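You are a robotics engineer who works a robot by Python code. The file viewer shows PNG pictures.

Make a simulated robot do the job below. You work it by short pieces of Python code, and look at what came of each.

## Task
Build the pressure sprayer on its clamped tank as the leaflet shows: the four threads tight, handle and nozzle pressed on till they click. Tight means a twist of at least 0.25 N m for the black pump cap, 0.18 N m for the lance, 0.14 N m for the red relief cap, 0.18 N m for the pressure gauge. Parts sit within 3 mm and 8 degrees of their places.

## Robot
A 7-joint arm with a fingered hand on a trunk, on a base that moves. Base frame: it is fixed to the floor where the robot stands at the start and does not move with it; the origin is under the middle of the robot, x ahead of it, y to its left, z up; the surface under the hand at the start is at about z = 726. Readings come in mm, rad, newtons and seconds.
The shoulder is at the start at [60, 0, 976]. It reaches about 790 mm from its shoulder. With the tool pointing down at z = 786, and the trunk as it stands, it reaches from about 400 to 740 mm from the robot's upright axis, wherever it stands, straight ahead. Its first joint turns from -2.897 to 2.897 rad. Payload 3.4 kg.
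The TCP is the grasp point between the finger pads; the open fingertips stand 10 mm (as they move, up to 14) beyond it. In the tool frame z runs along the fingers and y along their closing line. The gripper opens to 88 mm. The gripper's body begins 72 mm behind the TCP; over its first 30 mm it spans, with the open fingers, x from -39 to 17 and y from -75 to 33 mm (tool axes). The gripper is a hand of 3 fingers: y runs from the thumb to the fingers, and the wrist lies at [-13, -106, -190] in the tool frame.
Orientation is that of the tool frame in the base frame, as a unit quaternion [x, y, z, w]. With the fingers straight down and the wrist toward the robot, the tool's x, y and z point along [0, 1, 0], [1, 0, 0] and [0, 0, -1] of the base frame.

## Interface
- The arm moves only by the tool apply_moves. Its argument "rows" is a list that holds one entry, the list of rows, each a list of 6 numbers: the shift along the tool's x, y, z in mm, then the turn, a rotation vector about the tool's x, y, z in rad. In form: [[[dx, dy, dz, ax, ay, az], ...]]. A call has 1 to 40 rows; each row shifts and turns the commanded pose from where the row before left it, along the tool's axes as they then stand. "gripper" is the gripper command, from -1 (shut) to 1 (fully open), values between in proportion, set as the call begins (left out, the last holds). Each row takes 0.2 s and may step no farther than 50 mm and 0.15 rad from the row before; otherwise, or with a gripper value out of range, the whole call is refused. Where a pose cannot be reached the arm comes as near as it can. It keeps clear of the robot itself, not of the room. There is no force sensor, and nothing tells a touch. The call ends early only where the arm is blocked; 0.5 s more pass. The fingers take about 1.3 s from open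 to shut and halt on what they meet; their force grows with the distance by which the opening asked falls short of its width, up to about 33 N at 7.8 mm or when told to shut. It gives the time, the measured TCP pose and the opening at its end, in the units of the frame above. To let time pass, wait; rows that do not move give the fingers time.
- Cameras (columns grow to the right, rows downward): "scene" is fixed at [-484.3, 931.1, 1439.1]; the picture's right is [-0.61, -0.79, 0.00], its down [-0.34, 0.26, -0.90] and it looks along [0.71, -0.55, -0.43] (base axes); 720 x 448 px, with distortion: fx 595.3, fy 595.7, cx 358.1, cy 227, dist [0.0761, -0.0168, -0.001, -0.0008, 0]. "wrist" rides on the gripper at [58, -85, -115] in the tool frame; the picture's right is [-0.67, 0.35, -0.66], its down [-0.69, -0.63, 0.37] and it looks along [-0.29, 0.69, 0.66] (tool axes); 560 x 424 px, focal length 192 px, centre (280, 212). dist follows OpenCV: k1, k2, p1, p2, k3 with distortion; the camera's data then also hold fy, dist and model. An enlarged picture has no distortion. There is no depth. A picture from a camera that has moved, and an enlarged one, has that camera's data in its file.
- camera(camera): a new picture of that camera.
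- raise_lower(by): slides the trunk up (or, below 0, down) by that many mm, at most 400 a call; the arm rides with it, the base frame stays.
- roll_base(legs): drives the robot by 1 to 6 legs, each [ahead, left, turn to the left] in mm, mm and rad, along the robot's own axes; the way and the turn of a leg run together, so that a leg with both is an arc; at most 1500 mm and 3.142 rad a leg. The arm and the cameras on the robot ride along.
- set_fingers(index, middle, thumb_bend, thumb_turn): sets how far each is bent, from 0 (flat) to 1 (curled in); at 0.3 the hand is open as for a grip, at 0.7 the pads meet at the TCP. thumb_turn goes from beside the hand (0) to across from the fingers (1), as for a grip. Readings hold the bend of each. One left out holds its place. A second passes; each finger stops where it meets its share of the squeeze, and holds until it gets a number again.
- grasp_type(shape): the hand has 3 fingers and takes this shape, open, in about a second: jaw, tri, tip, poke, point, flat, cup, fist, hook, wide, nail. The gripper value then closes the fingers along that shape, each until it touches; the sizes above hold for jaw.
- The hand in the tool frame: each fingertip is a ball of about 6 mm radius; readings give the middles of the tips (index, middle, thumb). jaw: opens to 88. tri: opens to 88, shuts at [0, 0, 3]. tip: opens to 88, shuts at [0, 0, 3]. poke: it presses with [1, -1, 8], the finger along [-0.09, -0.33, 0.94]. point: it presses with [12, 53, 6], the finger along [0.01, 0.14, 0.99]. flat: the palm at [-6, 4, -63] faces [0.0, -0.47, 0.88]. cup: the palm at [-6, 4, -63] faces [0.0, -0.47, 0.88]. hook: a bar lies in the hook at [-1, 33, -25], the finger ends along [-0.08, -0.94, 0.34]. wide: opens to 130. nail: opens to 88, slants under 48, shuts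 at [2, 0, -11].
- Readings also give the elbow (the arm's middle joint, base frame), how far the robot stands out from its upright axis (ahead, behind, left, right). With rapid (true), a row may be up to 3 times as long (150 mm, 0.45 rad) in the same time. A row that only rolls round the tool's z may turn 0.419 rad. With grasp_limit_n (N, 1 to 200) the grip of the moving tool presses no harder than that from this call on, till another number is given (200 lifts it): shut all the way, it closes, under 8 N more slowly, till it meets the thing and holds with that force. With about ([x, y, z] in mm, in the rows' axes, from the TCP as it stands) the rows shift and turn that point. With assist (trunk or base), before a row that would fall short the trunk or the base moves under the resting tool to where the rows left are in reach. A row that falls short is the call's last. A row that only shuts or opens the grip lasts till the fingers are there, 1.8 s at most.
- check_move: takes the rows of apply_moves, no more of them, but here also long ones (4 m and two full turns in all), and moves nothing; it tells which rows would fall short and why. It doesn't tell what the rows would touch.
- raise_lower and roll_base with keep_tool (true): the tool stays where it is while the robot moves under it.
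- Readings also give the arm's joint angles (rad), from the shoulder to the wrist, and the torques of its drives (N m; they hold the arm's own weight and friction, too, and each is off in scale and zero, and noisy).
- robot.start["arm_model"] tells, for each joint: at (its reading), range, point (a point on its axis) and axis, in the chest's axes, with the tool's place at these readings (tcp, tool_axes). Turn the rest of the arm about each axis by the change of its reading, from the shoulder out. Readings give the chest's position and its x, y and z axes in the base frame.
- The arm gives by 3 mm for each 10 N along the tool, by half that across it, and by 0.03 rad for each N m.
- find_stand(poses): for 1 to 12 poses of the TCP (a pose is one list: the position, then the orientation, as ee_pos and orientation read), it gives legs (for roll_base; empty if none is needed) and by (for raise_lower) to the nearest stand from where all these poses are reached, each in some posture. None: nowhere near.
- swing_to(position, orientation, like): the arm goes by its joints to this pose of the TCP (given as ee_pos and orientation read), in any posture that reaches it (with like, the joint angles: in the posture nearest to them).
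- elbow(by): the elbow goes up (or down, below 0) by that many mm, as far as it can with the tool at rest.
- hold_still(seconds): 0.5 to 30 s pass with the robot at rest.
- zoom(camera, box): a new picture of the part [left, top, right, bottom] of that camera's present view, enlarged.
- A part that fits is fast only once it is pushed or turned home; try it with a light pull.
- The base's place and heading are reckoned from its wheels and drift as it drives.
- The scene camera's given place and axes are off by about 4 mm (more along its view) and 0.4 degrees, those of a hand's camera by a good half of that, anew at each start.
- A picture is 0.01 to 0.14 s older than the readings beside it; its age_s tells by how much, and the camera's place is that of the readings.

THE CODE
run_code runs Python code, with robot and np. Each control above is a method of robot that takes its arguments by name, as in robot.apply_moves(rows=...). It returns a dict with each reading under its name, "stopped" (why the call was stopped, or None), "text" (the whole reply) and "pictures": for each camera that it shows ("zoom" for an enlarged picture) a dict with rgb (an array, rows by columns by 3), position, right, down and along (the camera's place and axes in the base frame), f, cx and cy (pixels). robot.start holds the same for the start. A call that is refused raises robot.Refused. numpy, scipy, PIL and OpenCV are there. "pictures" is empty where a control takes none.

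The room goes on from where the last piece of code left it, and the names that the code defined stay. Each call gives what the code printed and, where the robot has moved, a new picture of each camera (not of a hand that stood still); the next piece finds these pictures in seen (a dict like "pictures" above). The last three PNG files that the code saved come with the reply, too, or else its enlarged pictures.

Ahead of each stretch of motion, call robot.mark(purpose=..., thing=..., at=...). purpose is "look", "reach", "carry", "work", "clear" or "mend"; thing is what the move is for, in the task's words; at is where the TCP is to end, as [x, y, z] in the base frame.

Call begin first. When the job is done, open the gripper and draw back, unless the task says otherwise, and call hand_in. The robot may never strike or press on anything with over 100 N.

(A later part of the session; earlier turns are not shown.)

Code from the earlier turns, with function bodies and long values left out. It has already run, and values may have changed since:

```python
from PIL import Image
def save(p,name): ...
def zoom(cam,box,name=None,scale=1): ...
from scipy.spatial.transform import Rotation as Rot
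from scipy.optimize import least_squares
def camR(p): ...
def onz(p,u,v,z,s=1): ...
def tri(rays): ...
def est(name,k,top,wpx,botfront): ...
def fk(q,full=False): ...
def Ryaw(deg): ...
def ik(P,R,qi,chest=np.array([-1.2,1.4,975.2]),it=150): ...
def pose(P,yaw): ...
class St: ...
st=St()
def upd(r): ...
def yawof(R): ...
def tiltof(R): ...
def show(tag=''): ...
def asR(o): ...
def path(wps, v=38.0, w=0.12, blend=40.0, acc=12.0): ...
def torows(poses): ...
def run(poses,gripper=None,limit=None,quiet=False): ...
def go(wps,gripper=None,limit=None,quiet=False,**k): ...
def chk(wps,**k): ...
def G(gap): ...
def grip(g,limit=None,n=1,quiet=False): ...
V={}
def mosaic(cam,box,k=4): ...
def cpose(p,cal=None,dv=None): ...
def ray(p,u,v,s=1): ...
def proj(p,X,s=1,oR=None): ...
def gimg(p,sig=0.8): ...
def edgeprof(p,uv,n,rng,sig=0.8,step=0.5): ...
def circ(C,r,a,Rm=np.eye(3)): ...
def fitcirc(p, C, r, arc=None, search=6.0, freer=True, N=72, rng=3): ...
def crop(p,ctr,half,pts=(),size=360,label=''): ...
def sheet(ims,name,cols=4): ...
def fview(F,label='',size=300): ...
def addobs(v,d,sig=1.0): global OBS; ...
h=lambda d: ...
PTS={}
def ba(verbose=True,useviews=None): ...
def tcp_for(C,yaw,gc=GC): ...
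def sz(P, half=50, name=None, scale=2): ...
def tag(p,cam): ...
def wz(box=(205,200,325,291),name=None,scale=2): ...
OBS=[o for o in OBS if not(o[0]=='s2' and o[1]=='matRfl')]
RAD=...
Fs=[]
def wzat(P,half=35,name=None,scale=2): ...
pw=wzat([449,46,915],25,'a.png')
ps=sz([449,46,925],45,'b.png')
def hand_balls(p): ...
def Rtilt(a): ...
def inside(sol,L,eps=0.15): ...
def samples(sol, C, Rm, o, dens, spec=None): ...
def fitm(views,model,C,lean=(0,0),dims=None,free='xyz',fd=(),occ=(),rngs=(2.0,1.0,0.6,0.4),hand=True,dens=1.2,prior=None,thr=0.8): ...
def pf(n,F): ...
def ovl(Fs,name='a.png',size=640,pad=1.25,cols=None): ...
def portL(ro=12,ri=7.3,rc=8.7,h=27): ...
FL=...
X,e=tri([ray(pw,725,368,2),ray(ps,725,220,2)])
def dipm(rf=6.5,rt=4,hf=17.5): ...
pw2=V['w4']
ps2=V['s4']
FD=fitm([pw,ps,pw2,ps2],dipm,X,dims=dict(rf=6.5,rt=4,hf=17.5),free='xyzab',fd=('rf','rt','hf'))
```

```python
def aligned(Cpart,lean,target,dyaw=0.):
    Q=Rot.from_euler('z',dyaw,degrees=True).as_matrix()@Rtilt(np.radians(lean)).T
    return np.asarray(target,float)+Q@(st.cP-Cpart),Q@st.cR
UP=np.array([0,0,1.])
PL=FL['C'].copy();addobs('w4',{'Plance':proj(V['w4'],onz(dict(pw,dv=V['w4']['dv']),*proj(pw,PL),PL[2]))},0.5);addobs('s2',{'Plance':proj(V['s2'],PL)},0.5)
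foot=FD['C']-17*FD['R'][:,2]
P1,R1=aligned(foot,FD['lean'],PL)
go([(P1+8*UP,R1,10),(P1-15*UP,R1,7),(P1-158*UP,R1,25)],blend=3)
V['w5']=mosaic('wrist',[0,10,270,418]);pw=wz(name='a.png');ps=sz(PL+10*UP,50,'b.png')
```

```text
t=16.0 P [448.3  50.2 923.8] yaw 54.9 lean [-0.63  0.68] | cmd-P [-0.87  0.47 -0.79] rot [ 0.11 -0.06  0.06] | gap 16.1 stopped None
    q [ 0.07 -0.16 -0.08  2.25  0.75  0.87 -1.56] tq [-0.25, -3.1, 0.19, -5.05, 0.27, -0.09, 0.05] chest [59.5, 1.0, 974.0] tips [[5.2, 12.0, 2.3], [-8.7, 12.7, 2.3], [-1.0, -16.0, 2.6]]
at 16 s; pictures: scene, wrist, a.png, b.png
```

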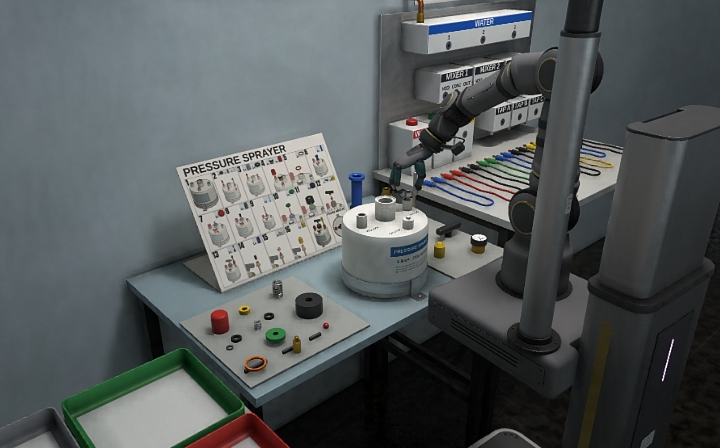

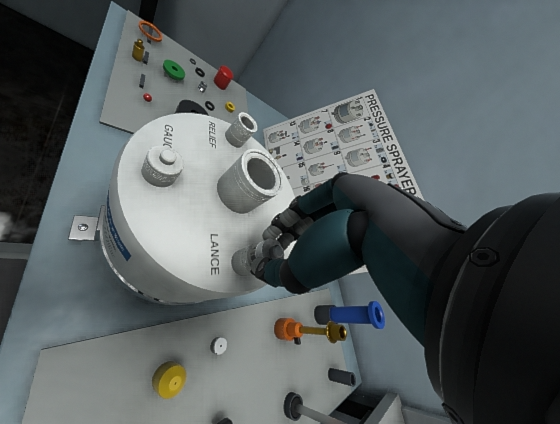

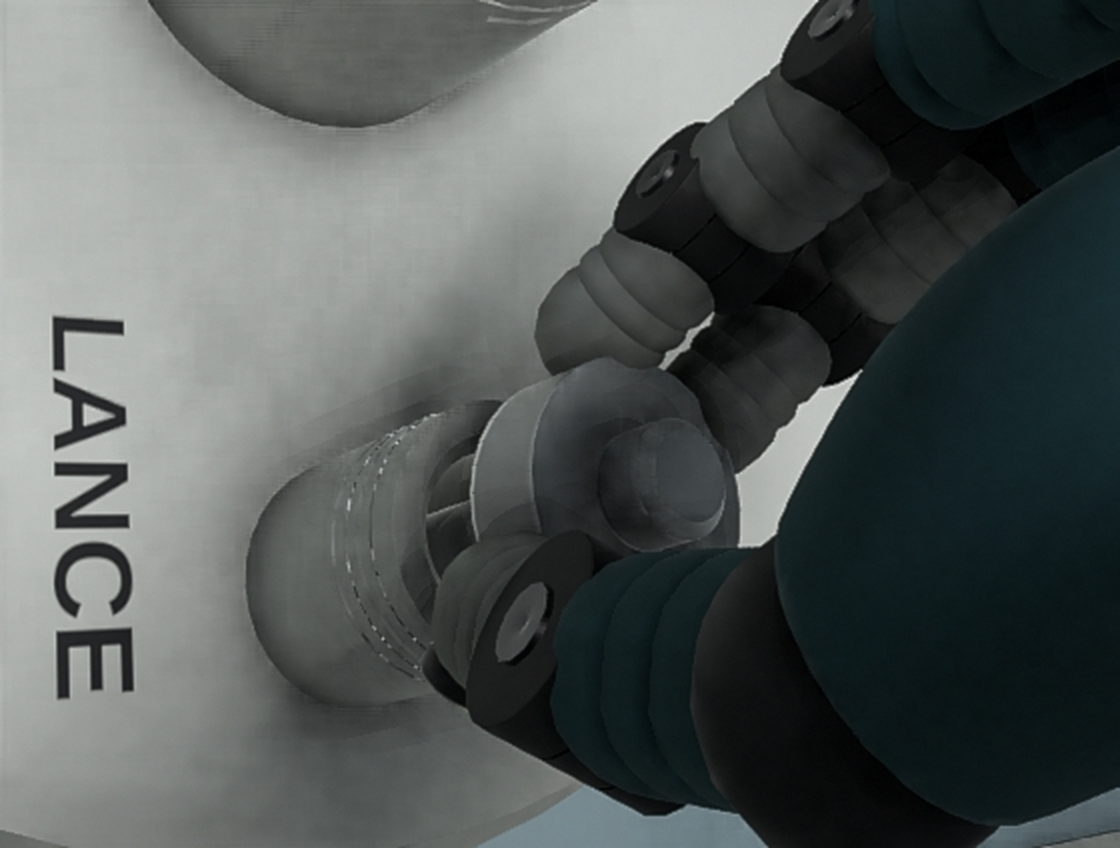

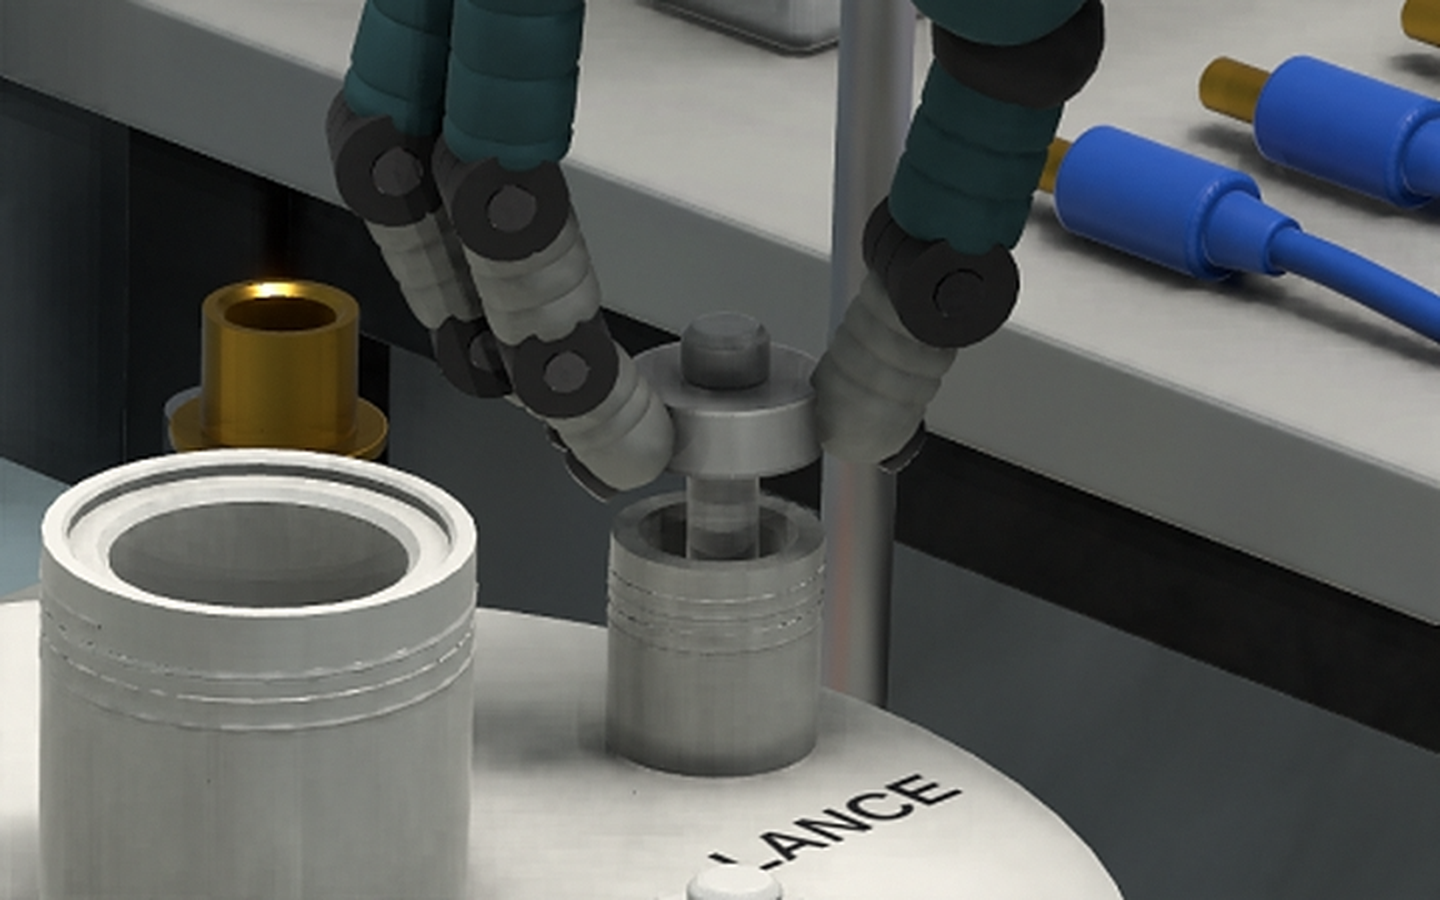

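```python
def headm(rh=11.75,hh=7,rn=4.9,hn=6): return [(0,rh,-hh,0,'tbs'),(0,rn,0,hn-0.8,'bs'),(0,rn-0.9,hn-0.8,hn,'t'),(0,3.95,-30,-hh,'s')]
PORTL=portL(12,7.45,8.95,26.1)
X,e=tri([ray(pw,675,478,2),ray(ps,725,322,2)]);print(X,e)
FH=fitm([pw,ps],headm,X-6*UP,dims=dict(rh=11.75,hh=7,rn=4.9,hn=6),fd=('rh','hh','rn','hn'),occ=[(PORTL,PL)],rngs=(1,.6,.4));pf('head',FH)
FL=fitm([pw,ps],PORTL,PL,occ=[(FH['sol'],FH['C'])],rngs=(1.5,1,.6,.4));pf('port',FL)
ovl([FH,FL])
```

```text
[448.46  47.54 932.54] [0.19876034755946978, 0.19876034755940755]
head C [448.4   47.45 926.47] lean [0. 0.] {'rh': 11.15, 'hh': 7.99, 'rn': 4.85, 'hn': 6.09} inl [0.43, 0.68]
port C [448.51  47.67 907.75] lean [0. 0.] {} inl [0.4, 0.76]
at 16 s; pictures: a.png
```

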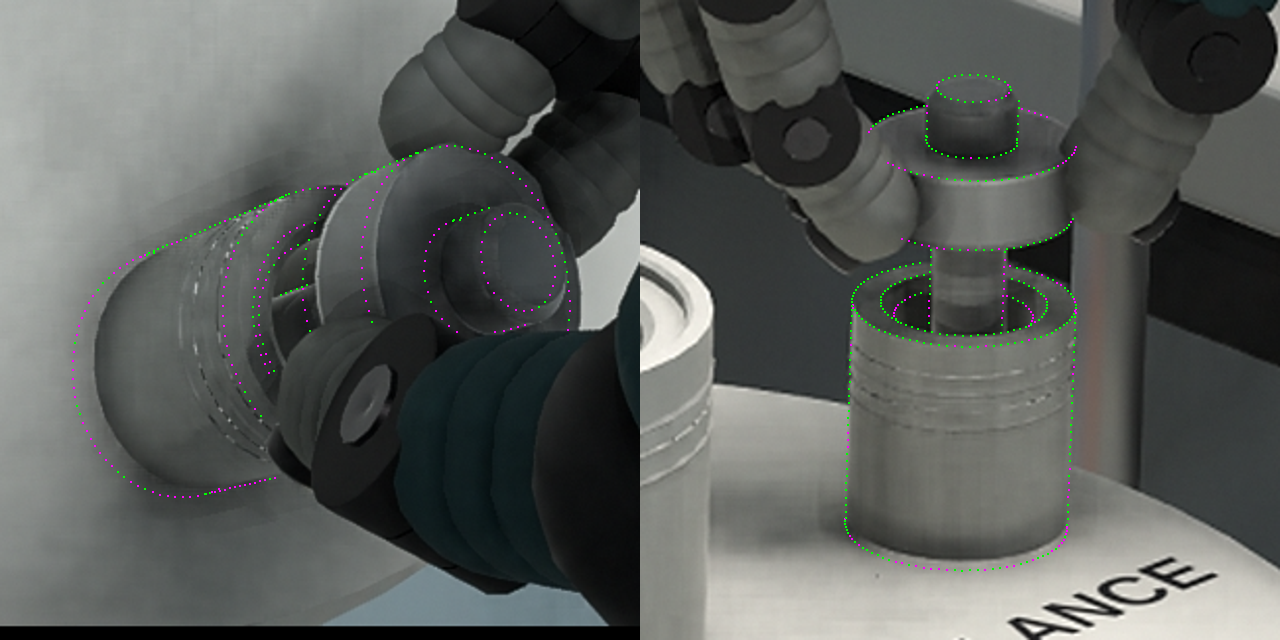

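```python
Image.fromarray(V['w5']['rgb']).save('a.png')
p=V['w5'];print({n:proj(p,PTS[n]).round(0) for n in ['Ppump','Prelief','Pgauge','white','nozzle','blue','bolt','matLfr','matRfl','green','ring','lance']})
```

```text
Traceback (most recent call last):
  File "code24", line 3, in <module>
    p=V['w5'];print({n:proj(p,PTS[n]).round(0) for n in ['Ppump','Prelief','Pgauge','white','nozzle','blue','bolt','matLfr','matRfl','green','ring','lance']})
                              ~~~^^^
KeyError: 'matRfl'
at 16 s; pictures: a.png
```

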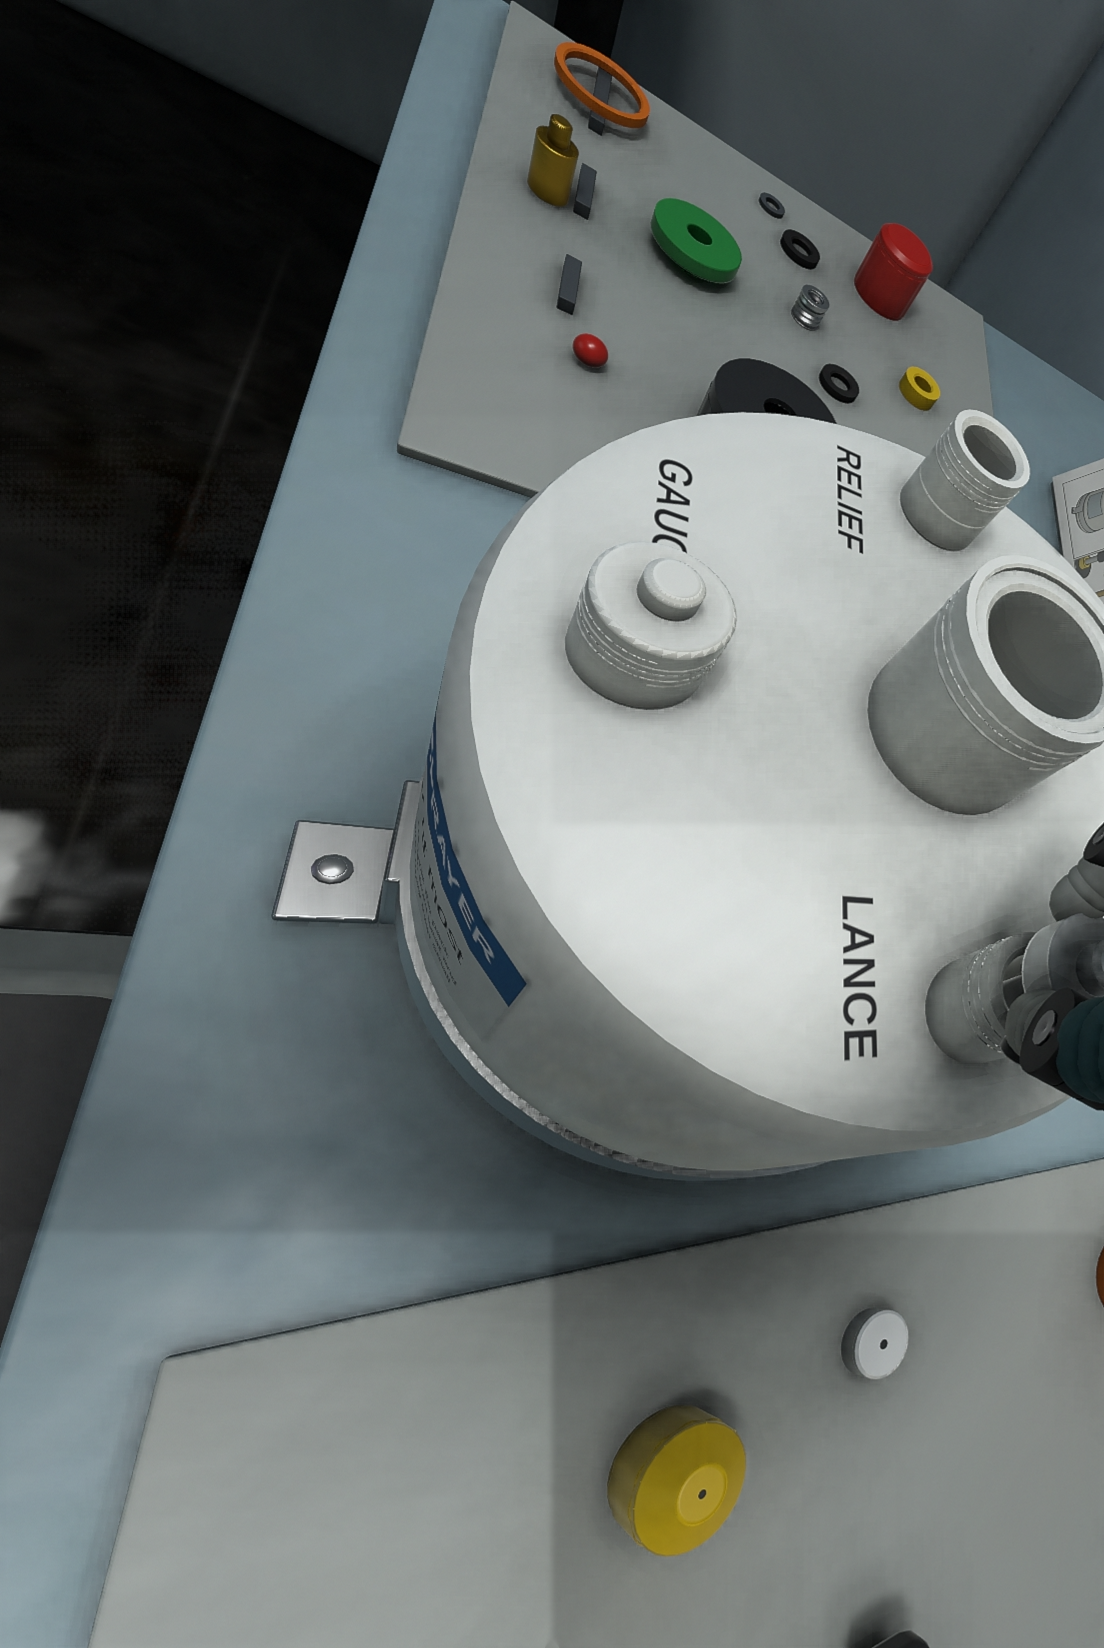

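```python
V['w5']=mosaic('wrist',[0,10,400,418])
addobs('w5',dict(white=(883.5,1344),nozzle=(702,1494),bolt=(332,869),matRfl=(164,1357),matLfr=(398,445),matLfl=(511,2),ball=(590.5,350),Pgauge=(675,580),Prelief=(993,449),green=(700,234),ring=(603,83)),1.0)
ba(False)
def portR(ro=12,ri=8.4,rc=9.9,h=30): return [(rc,ro,-1.4,0,'tis'),(ri,ro,-h,-1.4,'is')]
def portP(ro=23.5,rl=20.8,rc=17.8,ri=16.3,dz=2,h=45): return [(rl,ro,-dz,0,'tis'),(rc,ro,-dz-1.4,-dz,'i'),(ri,ro,-h,-dz-1.4,'is')]
def portG(ro=12,rn=4.9,hn=6,h=28): return [(0,rn-.9,-.9,0,'t'),(0,rn,-hn,-.9,'bs'),(0,ro-1,-hn-1,-hn,'t'),(0,ro,-h,-hn-1,'s')]
vs=[V['w4'],V['w5'],V['s2']]
FR=fitm(vs,portR,PTS['Prelief'],dims=dict(ro=12,ri=8.4,rc=9.9),fd=('ro','ri','rc'),rngs=(1,.6,.4));pf('relief',FR)
FP=fitm(vs,portP,PTS['Ppump'],dims=dict(ro=23.5,rl=20.8,rc=17.8,ri=16.3,dz=2),fd=('ro','rl','rc','ri','dz'),rngs=(1,.6,.4));pf('pump',FP)
FG=fitm(vs,portG,PTS['Pgauge'],dims=dict(ro=12,rn=4.9,hn=6),fd=('ro','rn','hn'),rngs=(1,.6,.4));pf('gauge',FG)
sheet(ovl([FR],None,420)+ovl([FP],None,420)+ovl([FG],None,420),'a.png',3)
```

```text
relief C [440.34 191.2  912.46] lean [0. 0.] {'ro': 11.95, 'ri': 8.33, 'rc': 9.92} inl [0.58, 0.85, 0.73]
pump C [444.91 119.32 927.44] lean [0. 0.] {'ro': 23.46, 'rl': 21.34, 'rc': 17.39, 'ri': 16.19, 'dz': 1.84} inl [0.73, 0.89, 0.66]
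gauge C [373.03 115.04 910.19] lean [0. 0.] {'ro': 12.24, 'rn': 4.65, 'hn': 6.64} inl [0.41, 0.42, 0.39]
at 16 s; pictures: a.png
```

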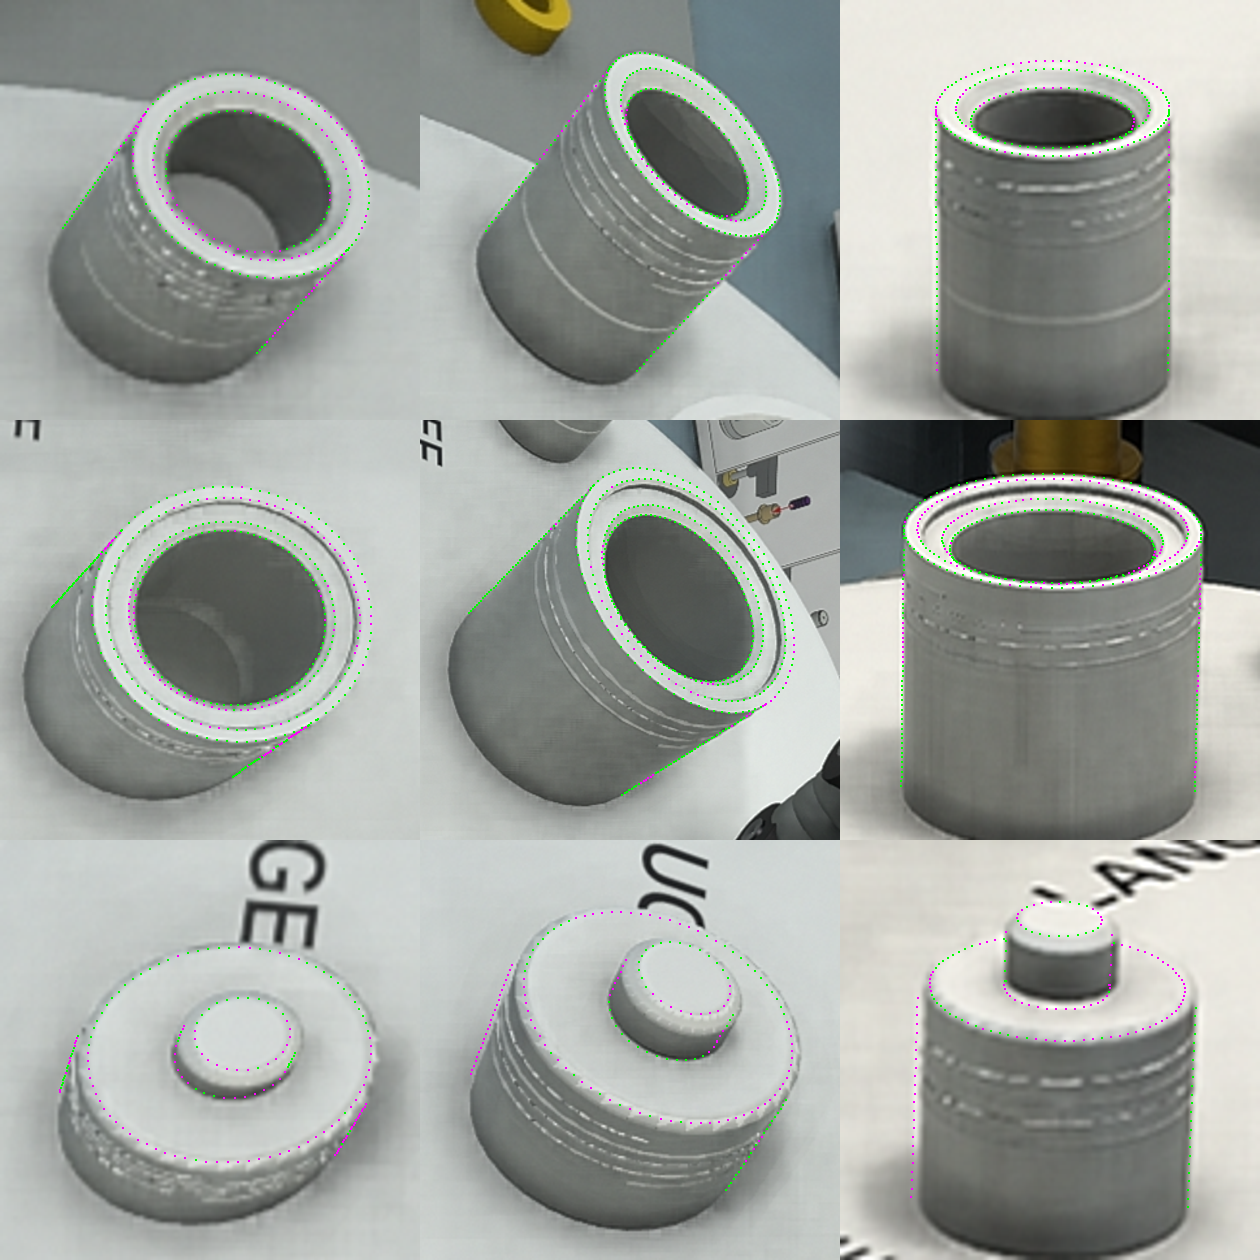

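```python
def portG(ro=12,rn=4.9,hn=6,h=28): return [(0,rn-1,-1,0,'t'),(0,rn,-hn,-1,'bs'),(0,ro,-h,-hn-1,'tsb')]
FG=fitm(vs,portG,PTS['Pgauge'],dims=dict(ro=12,rn=4.9,hn=6,h=28),fd=('h',),rngs=(1,.6,.4));pf('gauge',FG)
MOD=dict(Prelief=portR(12,8.35,9.9),Ppump=portP(23.5,21.3,17.5,16.2,1.9),Pgauge=FG['sol'],Plance=PORTL,
 green=[(5.3,19.9,-8,0,'tis')],ring=[(16.6,19.9,-4,0,'tbs')],yellow=[(6.3,11.4,-10,0,'tbs')],cap=[(7.7,28.85,-30,0,'tis')],blue=[(13.3,22.4,-7,0,'tibs')])
def observe(v,names,rngs=(1.5,1,.6,.4),minin=0.5,sig=0.5,out=None):
    p=V[v];H,W=p['rgb'].shape[:2];done=[]
    for n in names:
        uv=proj(p,PTS[n])
        if not(20<uv[0]<W-20 and 20<uv[1]<H-20): continue
        try: F=fitm([p],MOD[n],PTS[n],free='xy',rngs=rngs,hand=p['cam']=='wrist',prior=[3,3,3,1,1])
        except Exception as e: continue
        done.append('%s %.2f %.1f'%(n,F['inl'][0],np.linalg.norm(F['C']-PTS[n])))
        if F['inl'][0]>=minin: addobs(v,{n:proj(p,F['C'])},sig)
        if out is not None: out.append(F)
    print(v,done)
PTS.update(Prelief=FR['C'],Ppump=FP['C'],Pgauge=FG['C'])
for it in range(2):
    out=[]
    observe('w4',['Prelief','Ppump','Pgauge','green','ring','yellow','cap','blue'],out=out)
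    observe('w5',['Prelief','Ppump','Pgauge','green','ring','yellow','blue'],out=out)
    observe('s2',['Prelief','Ppump','Pgauge','Plance','blue'],out=out)
    observe('sL',['green','ring','yellow','cap'],out=out)
    ba(it==1)
sheet([ovl([F],None,260)[0] for F in out],'a.png',6)
```

```text
gauge C [373.01 114.81 910.5 ] lean [0. 0.] {'ro': 12.0, 'rn': 4.9, 'hn': 6.0, 'h': 28.02} inl [0.47, 0.72, 0.64]
w4 ['Prelief 0.72 0.2', 'Ppump 0.76 0.1', 'Pgauge 0.55 0.2', 'green 0.78 0.1', 'ring 0.78 0.3', 'yellow 0.62 0.2', 'cap 0.76 0.1', 'blue 0.44 0.3']
w5 ['Prelief 0.85 0.0', 'Ppump 0.87 0.1', 'Pgauge 0.78 0.1', 'green 0.71 0.2', 'ring 0.48 0.2', 'yellow 0.66 0.2', 'blue 0.41 1.0']
s2 ['Prelief 0.86 0.3', 'Ppump 0.81 0.2', 'Pgauge 0.78 0.2', 'Plance 0.76 0.4', 'blue 0.44 0.3']
sL ['green 0.76 0.1', 'ring 0.70 0.0', 'yellow 1.00 0.1', 'cap 0.79 0.1']
w4 ['Prelief 0.72 0.1', 'Ppump 0.74 0.1', 'Pgauge 0.54 0.1', 'green 0.77 0.1', 'ring 0.78 0.3', 'yellow 0.54 0.1', 'cap 0.76 0.1', 'blue 0.45 0.4']
w5 ['Prelief 0.87 0.0', 'Ppump 0.88 0.0', 'Pgauge 0.78 0.0', 'green 0.71 0.0', 'ring 0.50 0.4', 'yellow 0.69 0.1', 'blue 0.44 0.5']
s2 ['Prelief 0.86 0.1', 'Ppump 0.80 0.0', 'Pgauge 0.78 0.0', 'Plance 0.73 0.0', 'blue 0.44 0.3']
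sL ['green 0.78 0.1', 'ring 0.71 0.1', 'yellow 1.00 0.1', 'cap 0.79 0.0']
wrist [ 2.64 -1.06  1.73] [-0.    0.06 -0.05] sd [0.52 0.54 0.87] [0.09 0.09 0.09]
scene [ 6.33 -0.6  -8.57] [0.19 0.08 0.18] sd [3.06 1.89 3.03] [0.06 0.1  0.08]
  view s2 [0.11 0.03 0.21] [0. 0. 0.]
  view w0 [-0.32 -0.45 -0.46] [-0.01  0.02  0.01]
  view w1 [-0.42  0.43 -0.21] [0.   0.04 0.05]
  view w2 [ 0.29 -0.4   0.17] [-0.03 -0.05 -0.08]
  view w4 [ 0.63  0.83 -0.14] [-0.06 -0.01  0.03]
  view w5 [-0.47 -0.77  0.25] [ 0.07  0.02 -0.01]
   Pgauge [372.96 114.82 910.59] sd [0.82 0.71 0.88]  res w4:0.4 w5:0.2 s2:0.1
   Plance [449.54  47.41 907.44] sd [0.76 0.59 0.87]  res w4:0.1 s2:0.1
   Ppump [444.86 119.38 927.52] sd [0.83 0.65 0.85]  res w4:0.3 w5:0.2 s2:0.1
   Prelief [440.29 191.29 912.48] sd [0.93 0.77 0.87]  res w4:0.2 w5:0.1 s2:0.1
   ball [355.33 352.32 735.36] sd [1.23 1.17 1.13]  res w4:0.4 sL:0.3 w5:0.3
   blue [745.38 -32.1  862.27] sd [0.86 0.63 0.85]  res w0a:0.4 w1:0.2 w2:0.1 s2:0.1 w4:0.2
   bolt [328.87 111.99 726.87] sd [0.88 0.81 1.14]  res w4:0.5 s2:0.8 w5:0.3
   cap [427.91 344.88 759.61] sd [1.21 1.08 1.08]  res w4:0.1 sL:0.0
   dip [ 752.16 -142.22  910.85] sd [0.85 0.74 0.89]  res w0a:0.8 w1:1.0 w2:0.7 s2:0.3
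   gauge [ 395.16 -157.06  766.71] sd [0.65 0.61 1.1 ]  res w0b:0.2 w1:0.3 s2:0.2
   green [384.74 453.86 744.5 ] sd [1.38 1.32 1.12]  res w4:0.2 w5:0.1 sL:0.0
   grey [418.3  537.96 731.76] sd [1.61 1.48 1.23]  res w4:0.3 sL:0.1
   lance [625.3  -39.6  858.36] sd [0.82 0.56 0.93]  res w0a:0.6 w1:0.3 s2:0.2 w4:2.5
   leafb [839.63  48.21 724.57] sd [1.67 1.08 2.13]  res w0a:0.2 w1:0.1 w2:0.2
   leafbr [648.73  36.98 726.14] sd [1.57 0.9  2.75]  res w0a:0.6 w1:0.7 w4:0.2
   matLbl [564.64 579.12 727.64] sd [1.84 1.46 1.13]  res w4:1.4 sL:0.6
   matLbr [583.36 288.52 727.68] sd [1.33 0.98 1.13]  res w4:0.5 sL:0.3
   matLfl [291.79 561.08 727.71] sd [1.58 1.63 1.13]  res w4:1.2 sL:1.0 w5:0.4
   matLfr [310.27 271.39 727.62] sd [1.11 1.07 1.13]  res w4:0.5 sL:0.9 w5:0.5
   matRbl [801.35  20.5  727.66] sd [1.24 0.84 1.13]  res w0a:0.4 w1:0.2 w4:0.6
   matRbr [ 814.71 -190.15  727.67] sd [1.06 0.92 1.13]  res w0a:0.1 w1:1.2 w2:0.3 w4:1.4
   matRfl [328.12  -8.26 727.66] sd [0.75 0.7  1.13]  res w4:0.9 w5:0.5
   nozzle [437.25 -58.02 766.61] sd [0.69 0.54 1.06]  res w0b:0.2 w1:0.3 s2:0.7 w4:0.5 w5:0.2
   ntab [ 874.88 -198.05  801.24] sd [1.37 1.09 1.18]  res w0a:0.3 w1:1.8 w2:1.7 s2:0.3
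   poppet [326.26 440.82 763.72] sd [1.39 1.37 1.15]  res w4:0.3 sL:0.1
   purple [686.16 -52.02 750.55] sd [0.87 0.65 1.31]  res w0a:0.2 w1:0.4 w2:0.1
   red [487.34 522.24 767.6 ] sd [1.71 1.42 1.23]  res w4:3.3 sL:0.6
   ring [333.52 527.81 740.57] sd [1.51 1.51 1.14]  res w4:0.2 w5:0.1 sL:0.0
   rod [ 632.59 -149.43  877.68] sd [0.8  0.62 0.95]  res w0a:0.3 w1:0.8 s2:0.6 w4:0.3
   springL [525.64 364.44 764.07] sd [1.43 1.12 1.17]  res w4:1.5 sL:0.4
   springS [443.47 461.63 743.97] sd [1.49 1.32 1.19]  res w4:0.1 sL:0.0
   tabbr [ 874.35 -191.53  722.09] sd [1.88 1.13 2.18]  res w0a:0.1 w1:0.3 w2:0.3 w4:0.3
   washA [464.44 423.43 733.43] sd [1.44 1.23 1.17]  res w4:0.3 sL:0.0
   washB [436.31 514.5  733.22] sd [1.58 1.41 1.2 ]  res w4:0.3 sL:0.0
   white [500.74 -40.14 740.42] sd [0.78 0.55 1.44]  res w0b:0.0 w1:0.3 w4:0.3 w5:0.4
   yellow [512.7  455.2  738.51] sd [1.43 1.23 1.12]  res w4:0.2 w5:0.0 sL:0.1
tips res [-0.56  1.12  0.72 -0.69  0.23  0.5   0.5  -0.86  0.53 -0.7  -0.05  1.1 ]
at 16 s; pictures: a.png
```

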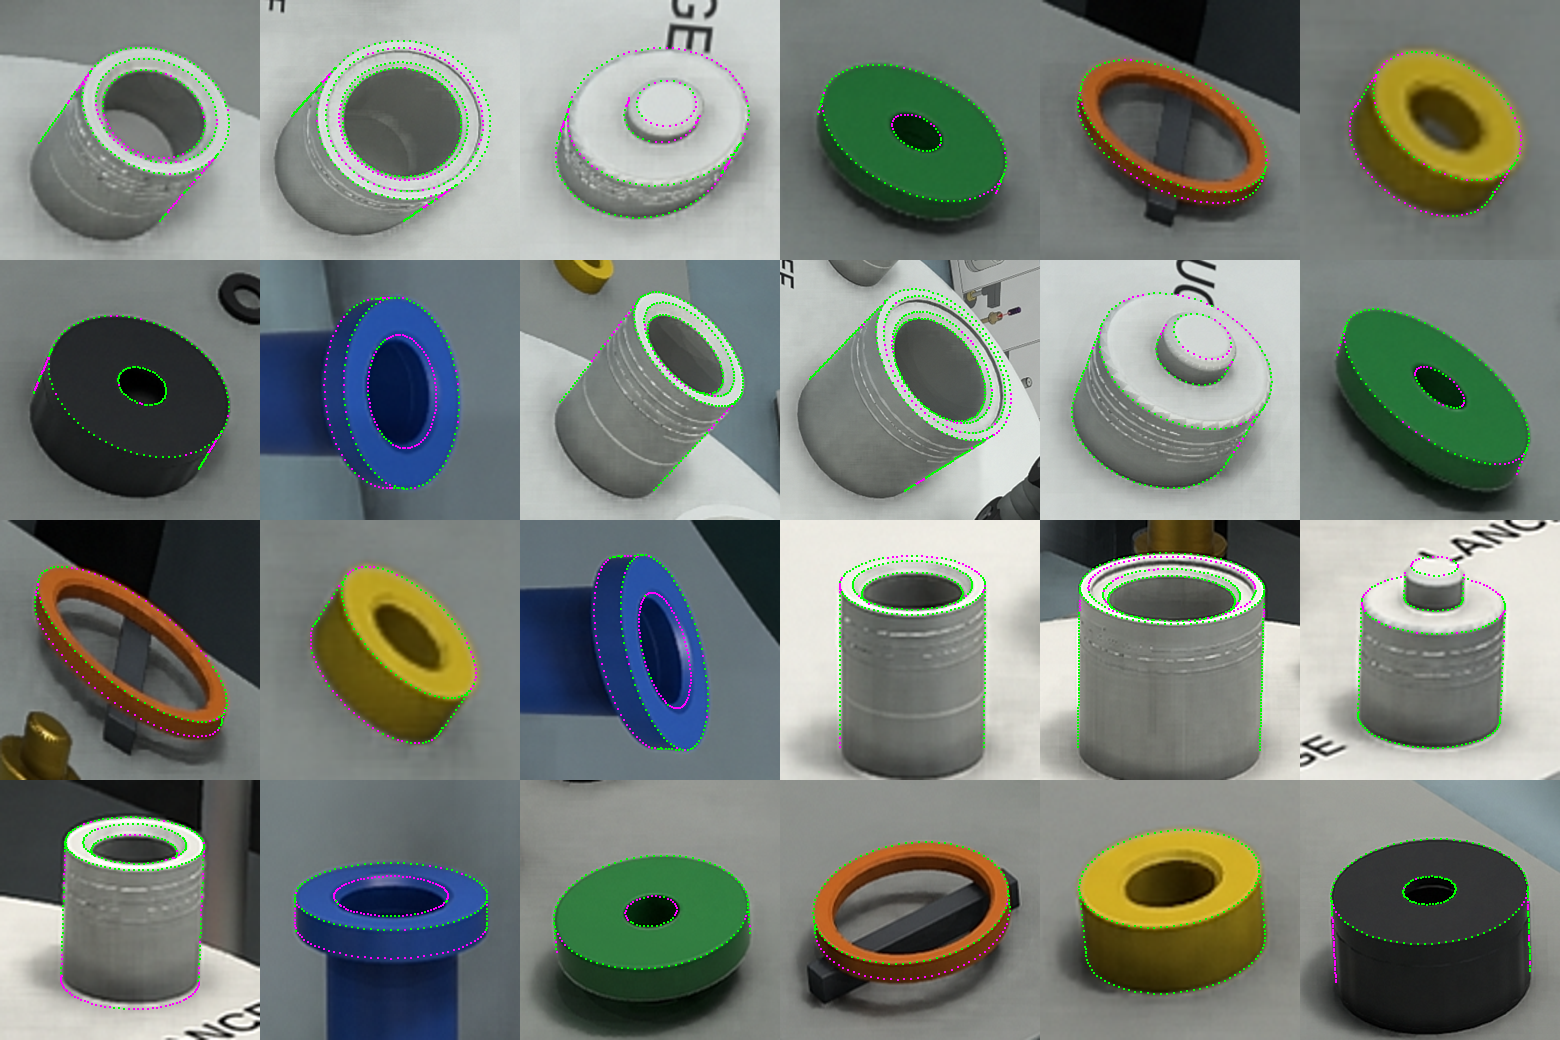

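```python
PORTL=portL(12,7.45,8.95,25);MOD['Plance']=PORTL
pw['dv']=V['w5']['dv'];PL=PTS['Plance']
FH=fitm([pw,ps],headm,FH['C']+[0,0,0],dims=dict(rh=11.75,hh=7,rn=4.9,hn=6),fd=('rh','hh','rn','hn'),occ=[(PORTL,PL)],rngs=(1.5,1,.6,.4));pf('head',FH)
FL=fitm([pw,ps],PORTL,PL,occ=[(FH['sol'],FH['C'])],rngs=(1,.6,.4));pf('port',FL)
ovl([FH,FL])
```

```text
head C [449.43  47.41 926.23] lean [0. 0.] {'rh': 11.18, 'hh': 7.87, 'rn': 4.78, 'hn': 6.2} inl [0.71, 0.61]
port C [449.48  47.68 907.65] lean [0. 0.] {} inl [0.62, 0.82]
at 16 s; pictures: a.png
```

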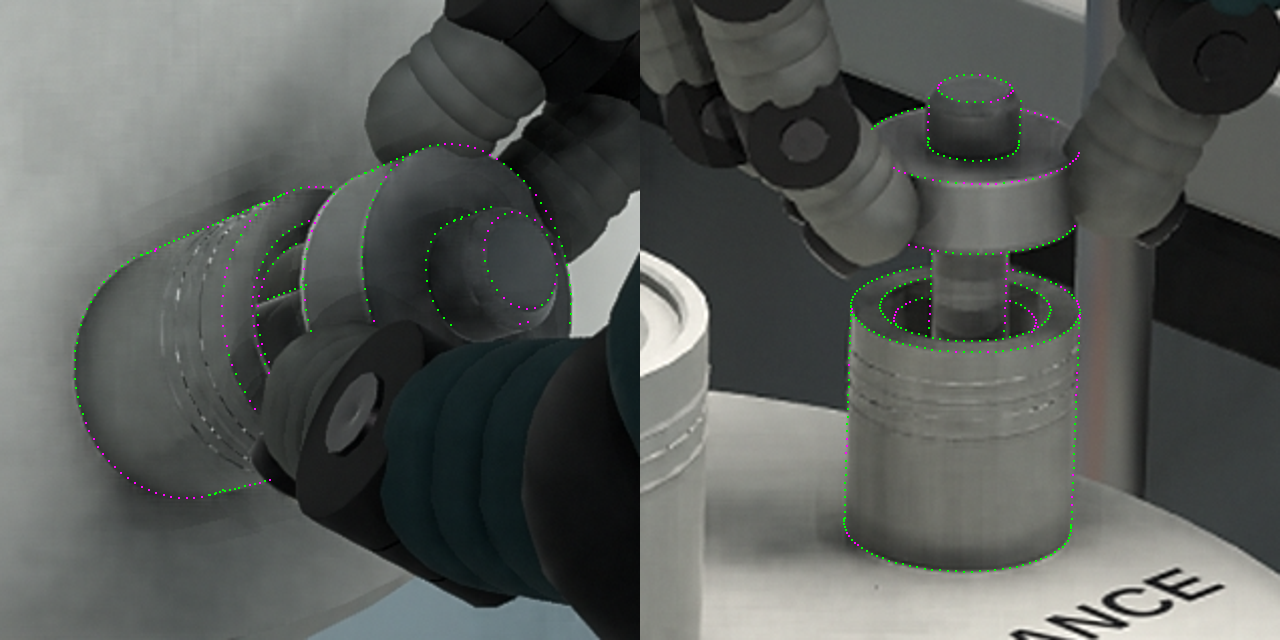

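```python
GC=np.array([-2.4,-0.6,2.5]);OFF=np.array([0.3,-0.9,0.7]);MAT=727.7
def poppetm(rb=7.7,hb=26,rn=3.9,hn=10): return [(0,rn-.9,-.9,0,'t'),(0,rn,-hn,-.9,'bs'),(0,rb,-hn-hb,-hn-.3,'tsb')]
Fp=fitm([V['w4'],V['w5'],V['sL']],poppetm,PTS['poppet'],dims=dict(rb=7.7,hb=26,rn=3.9,hn=10),fd=('rb','hb','rn','hn'),rngs=(1.5,1,.6,.4));pf('poppet',Fp);ovl([Fp],'c.png',400)
go([(st.cP+[0.05,0.2,-10.7],st.cR,5)],quiet=True)
robot.mark(purpose='clear',thing='dip tube',at=(st.cP+50*UP).tolist())
grip(G(36),quiet=True)
ps=sz(PL+10*UP,50,'a.png')
T=tcp_for([Fp['C'][0],Fp['C'][1],750.0],55)-OFF;print(T)
robot.mark(purpose='reach',thing='brass valve pin',at=T.tolist())
go([(st.cP+[0,0,62],55,25),((385,250,965),55),(T+[0,0,70],55),(T,55,18)],blend=[30,70,40])
V['w6']=mosaic('wrist',[0,10,400,418]);Image.fromarray(V['w6']['rgb']).save('b.png')
```

```text
poppet C [326.08 441.35 764.33] lean [0. 0.] {'rb': 7.56, 'hb': 26.39, 'rn': 4.06, 'hn': 9.66} inl [0.41, 0.48, 0.69]
[323.85 442.99 752.3 ]
 t=23.7 P [323.2 443.2 754. ] yaw 55.1 lean [0.18 0.18] | cmd-P [ 0.65 -0.21 -1.7 ] rot [ 0.18 -0.18 -0.09] | gap 35.7 stopped None
    q [-1.16  0.58  0.    1.94 -1.6   0.11  1.76] tq [0.21, -6.51, 0.01, -4.46, 0.01, 0.05, -0.01] chest [57.6, 1.1, 975.3] tips [[4.7, 24.5, 3.0], [-8.4, 23.9, 3.4], [0.2, -24.8, 3.8]]
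at 24 s; pictures: scene, wrist, c.png, a.png, b.png
```

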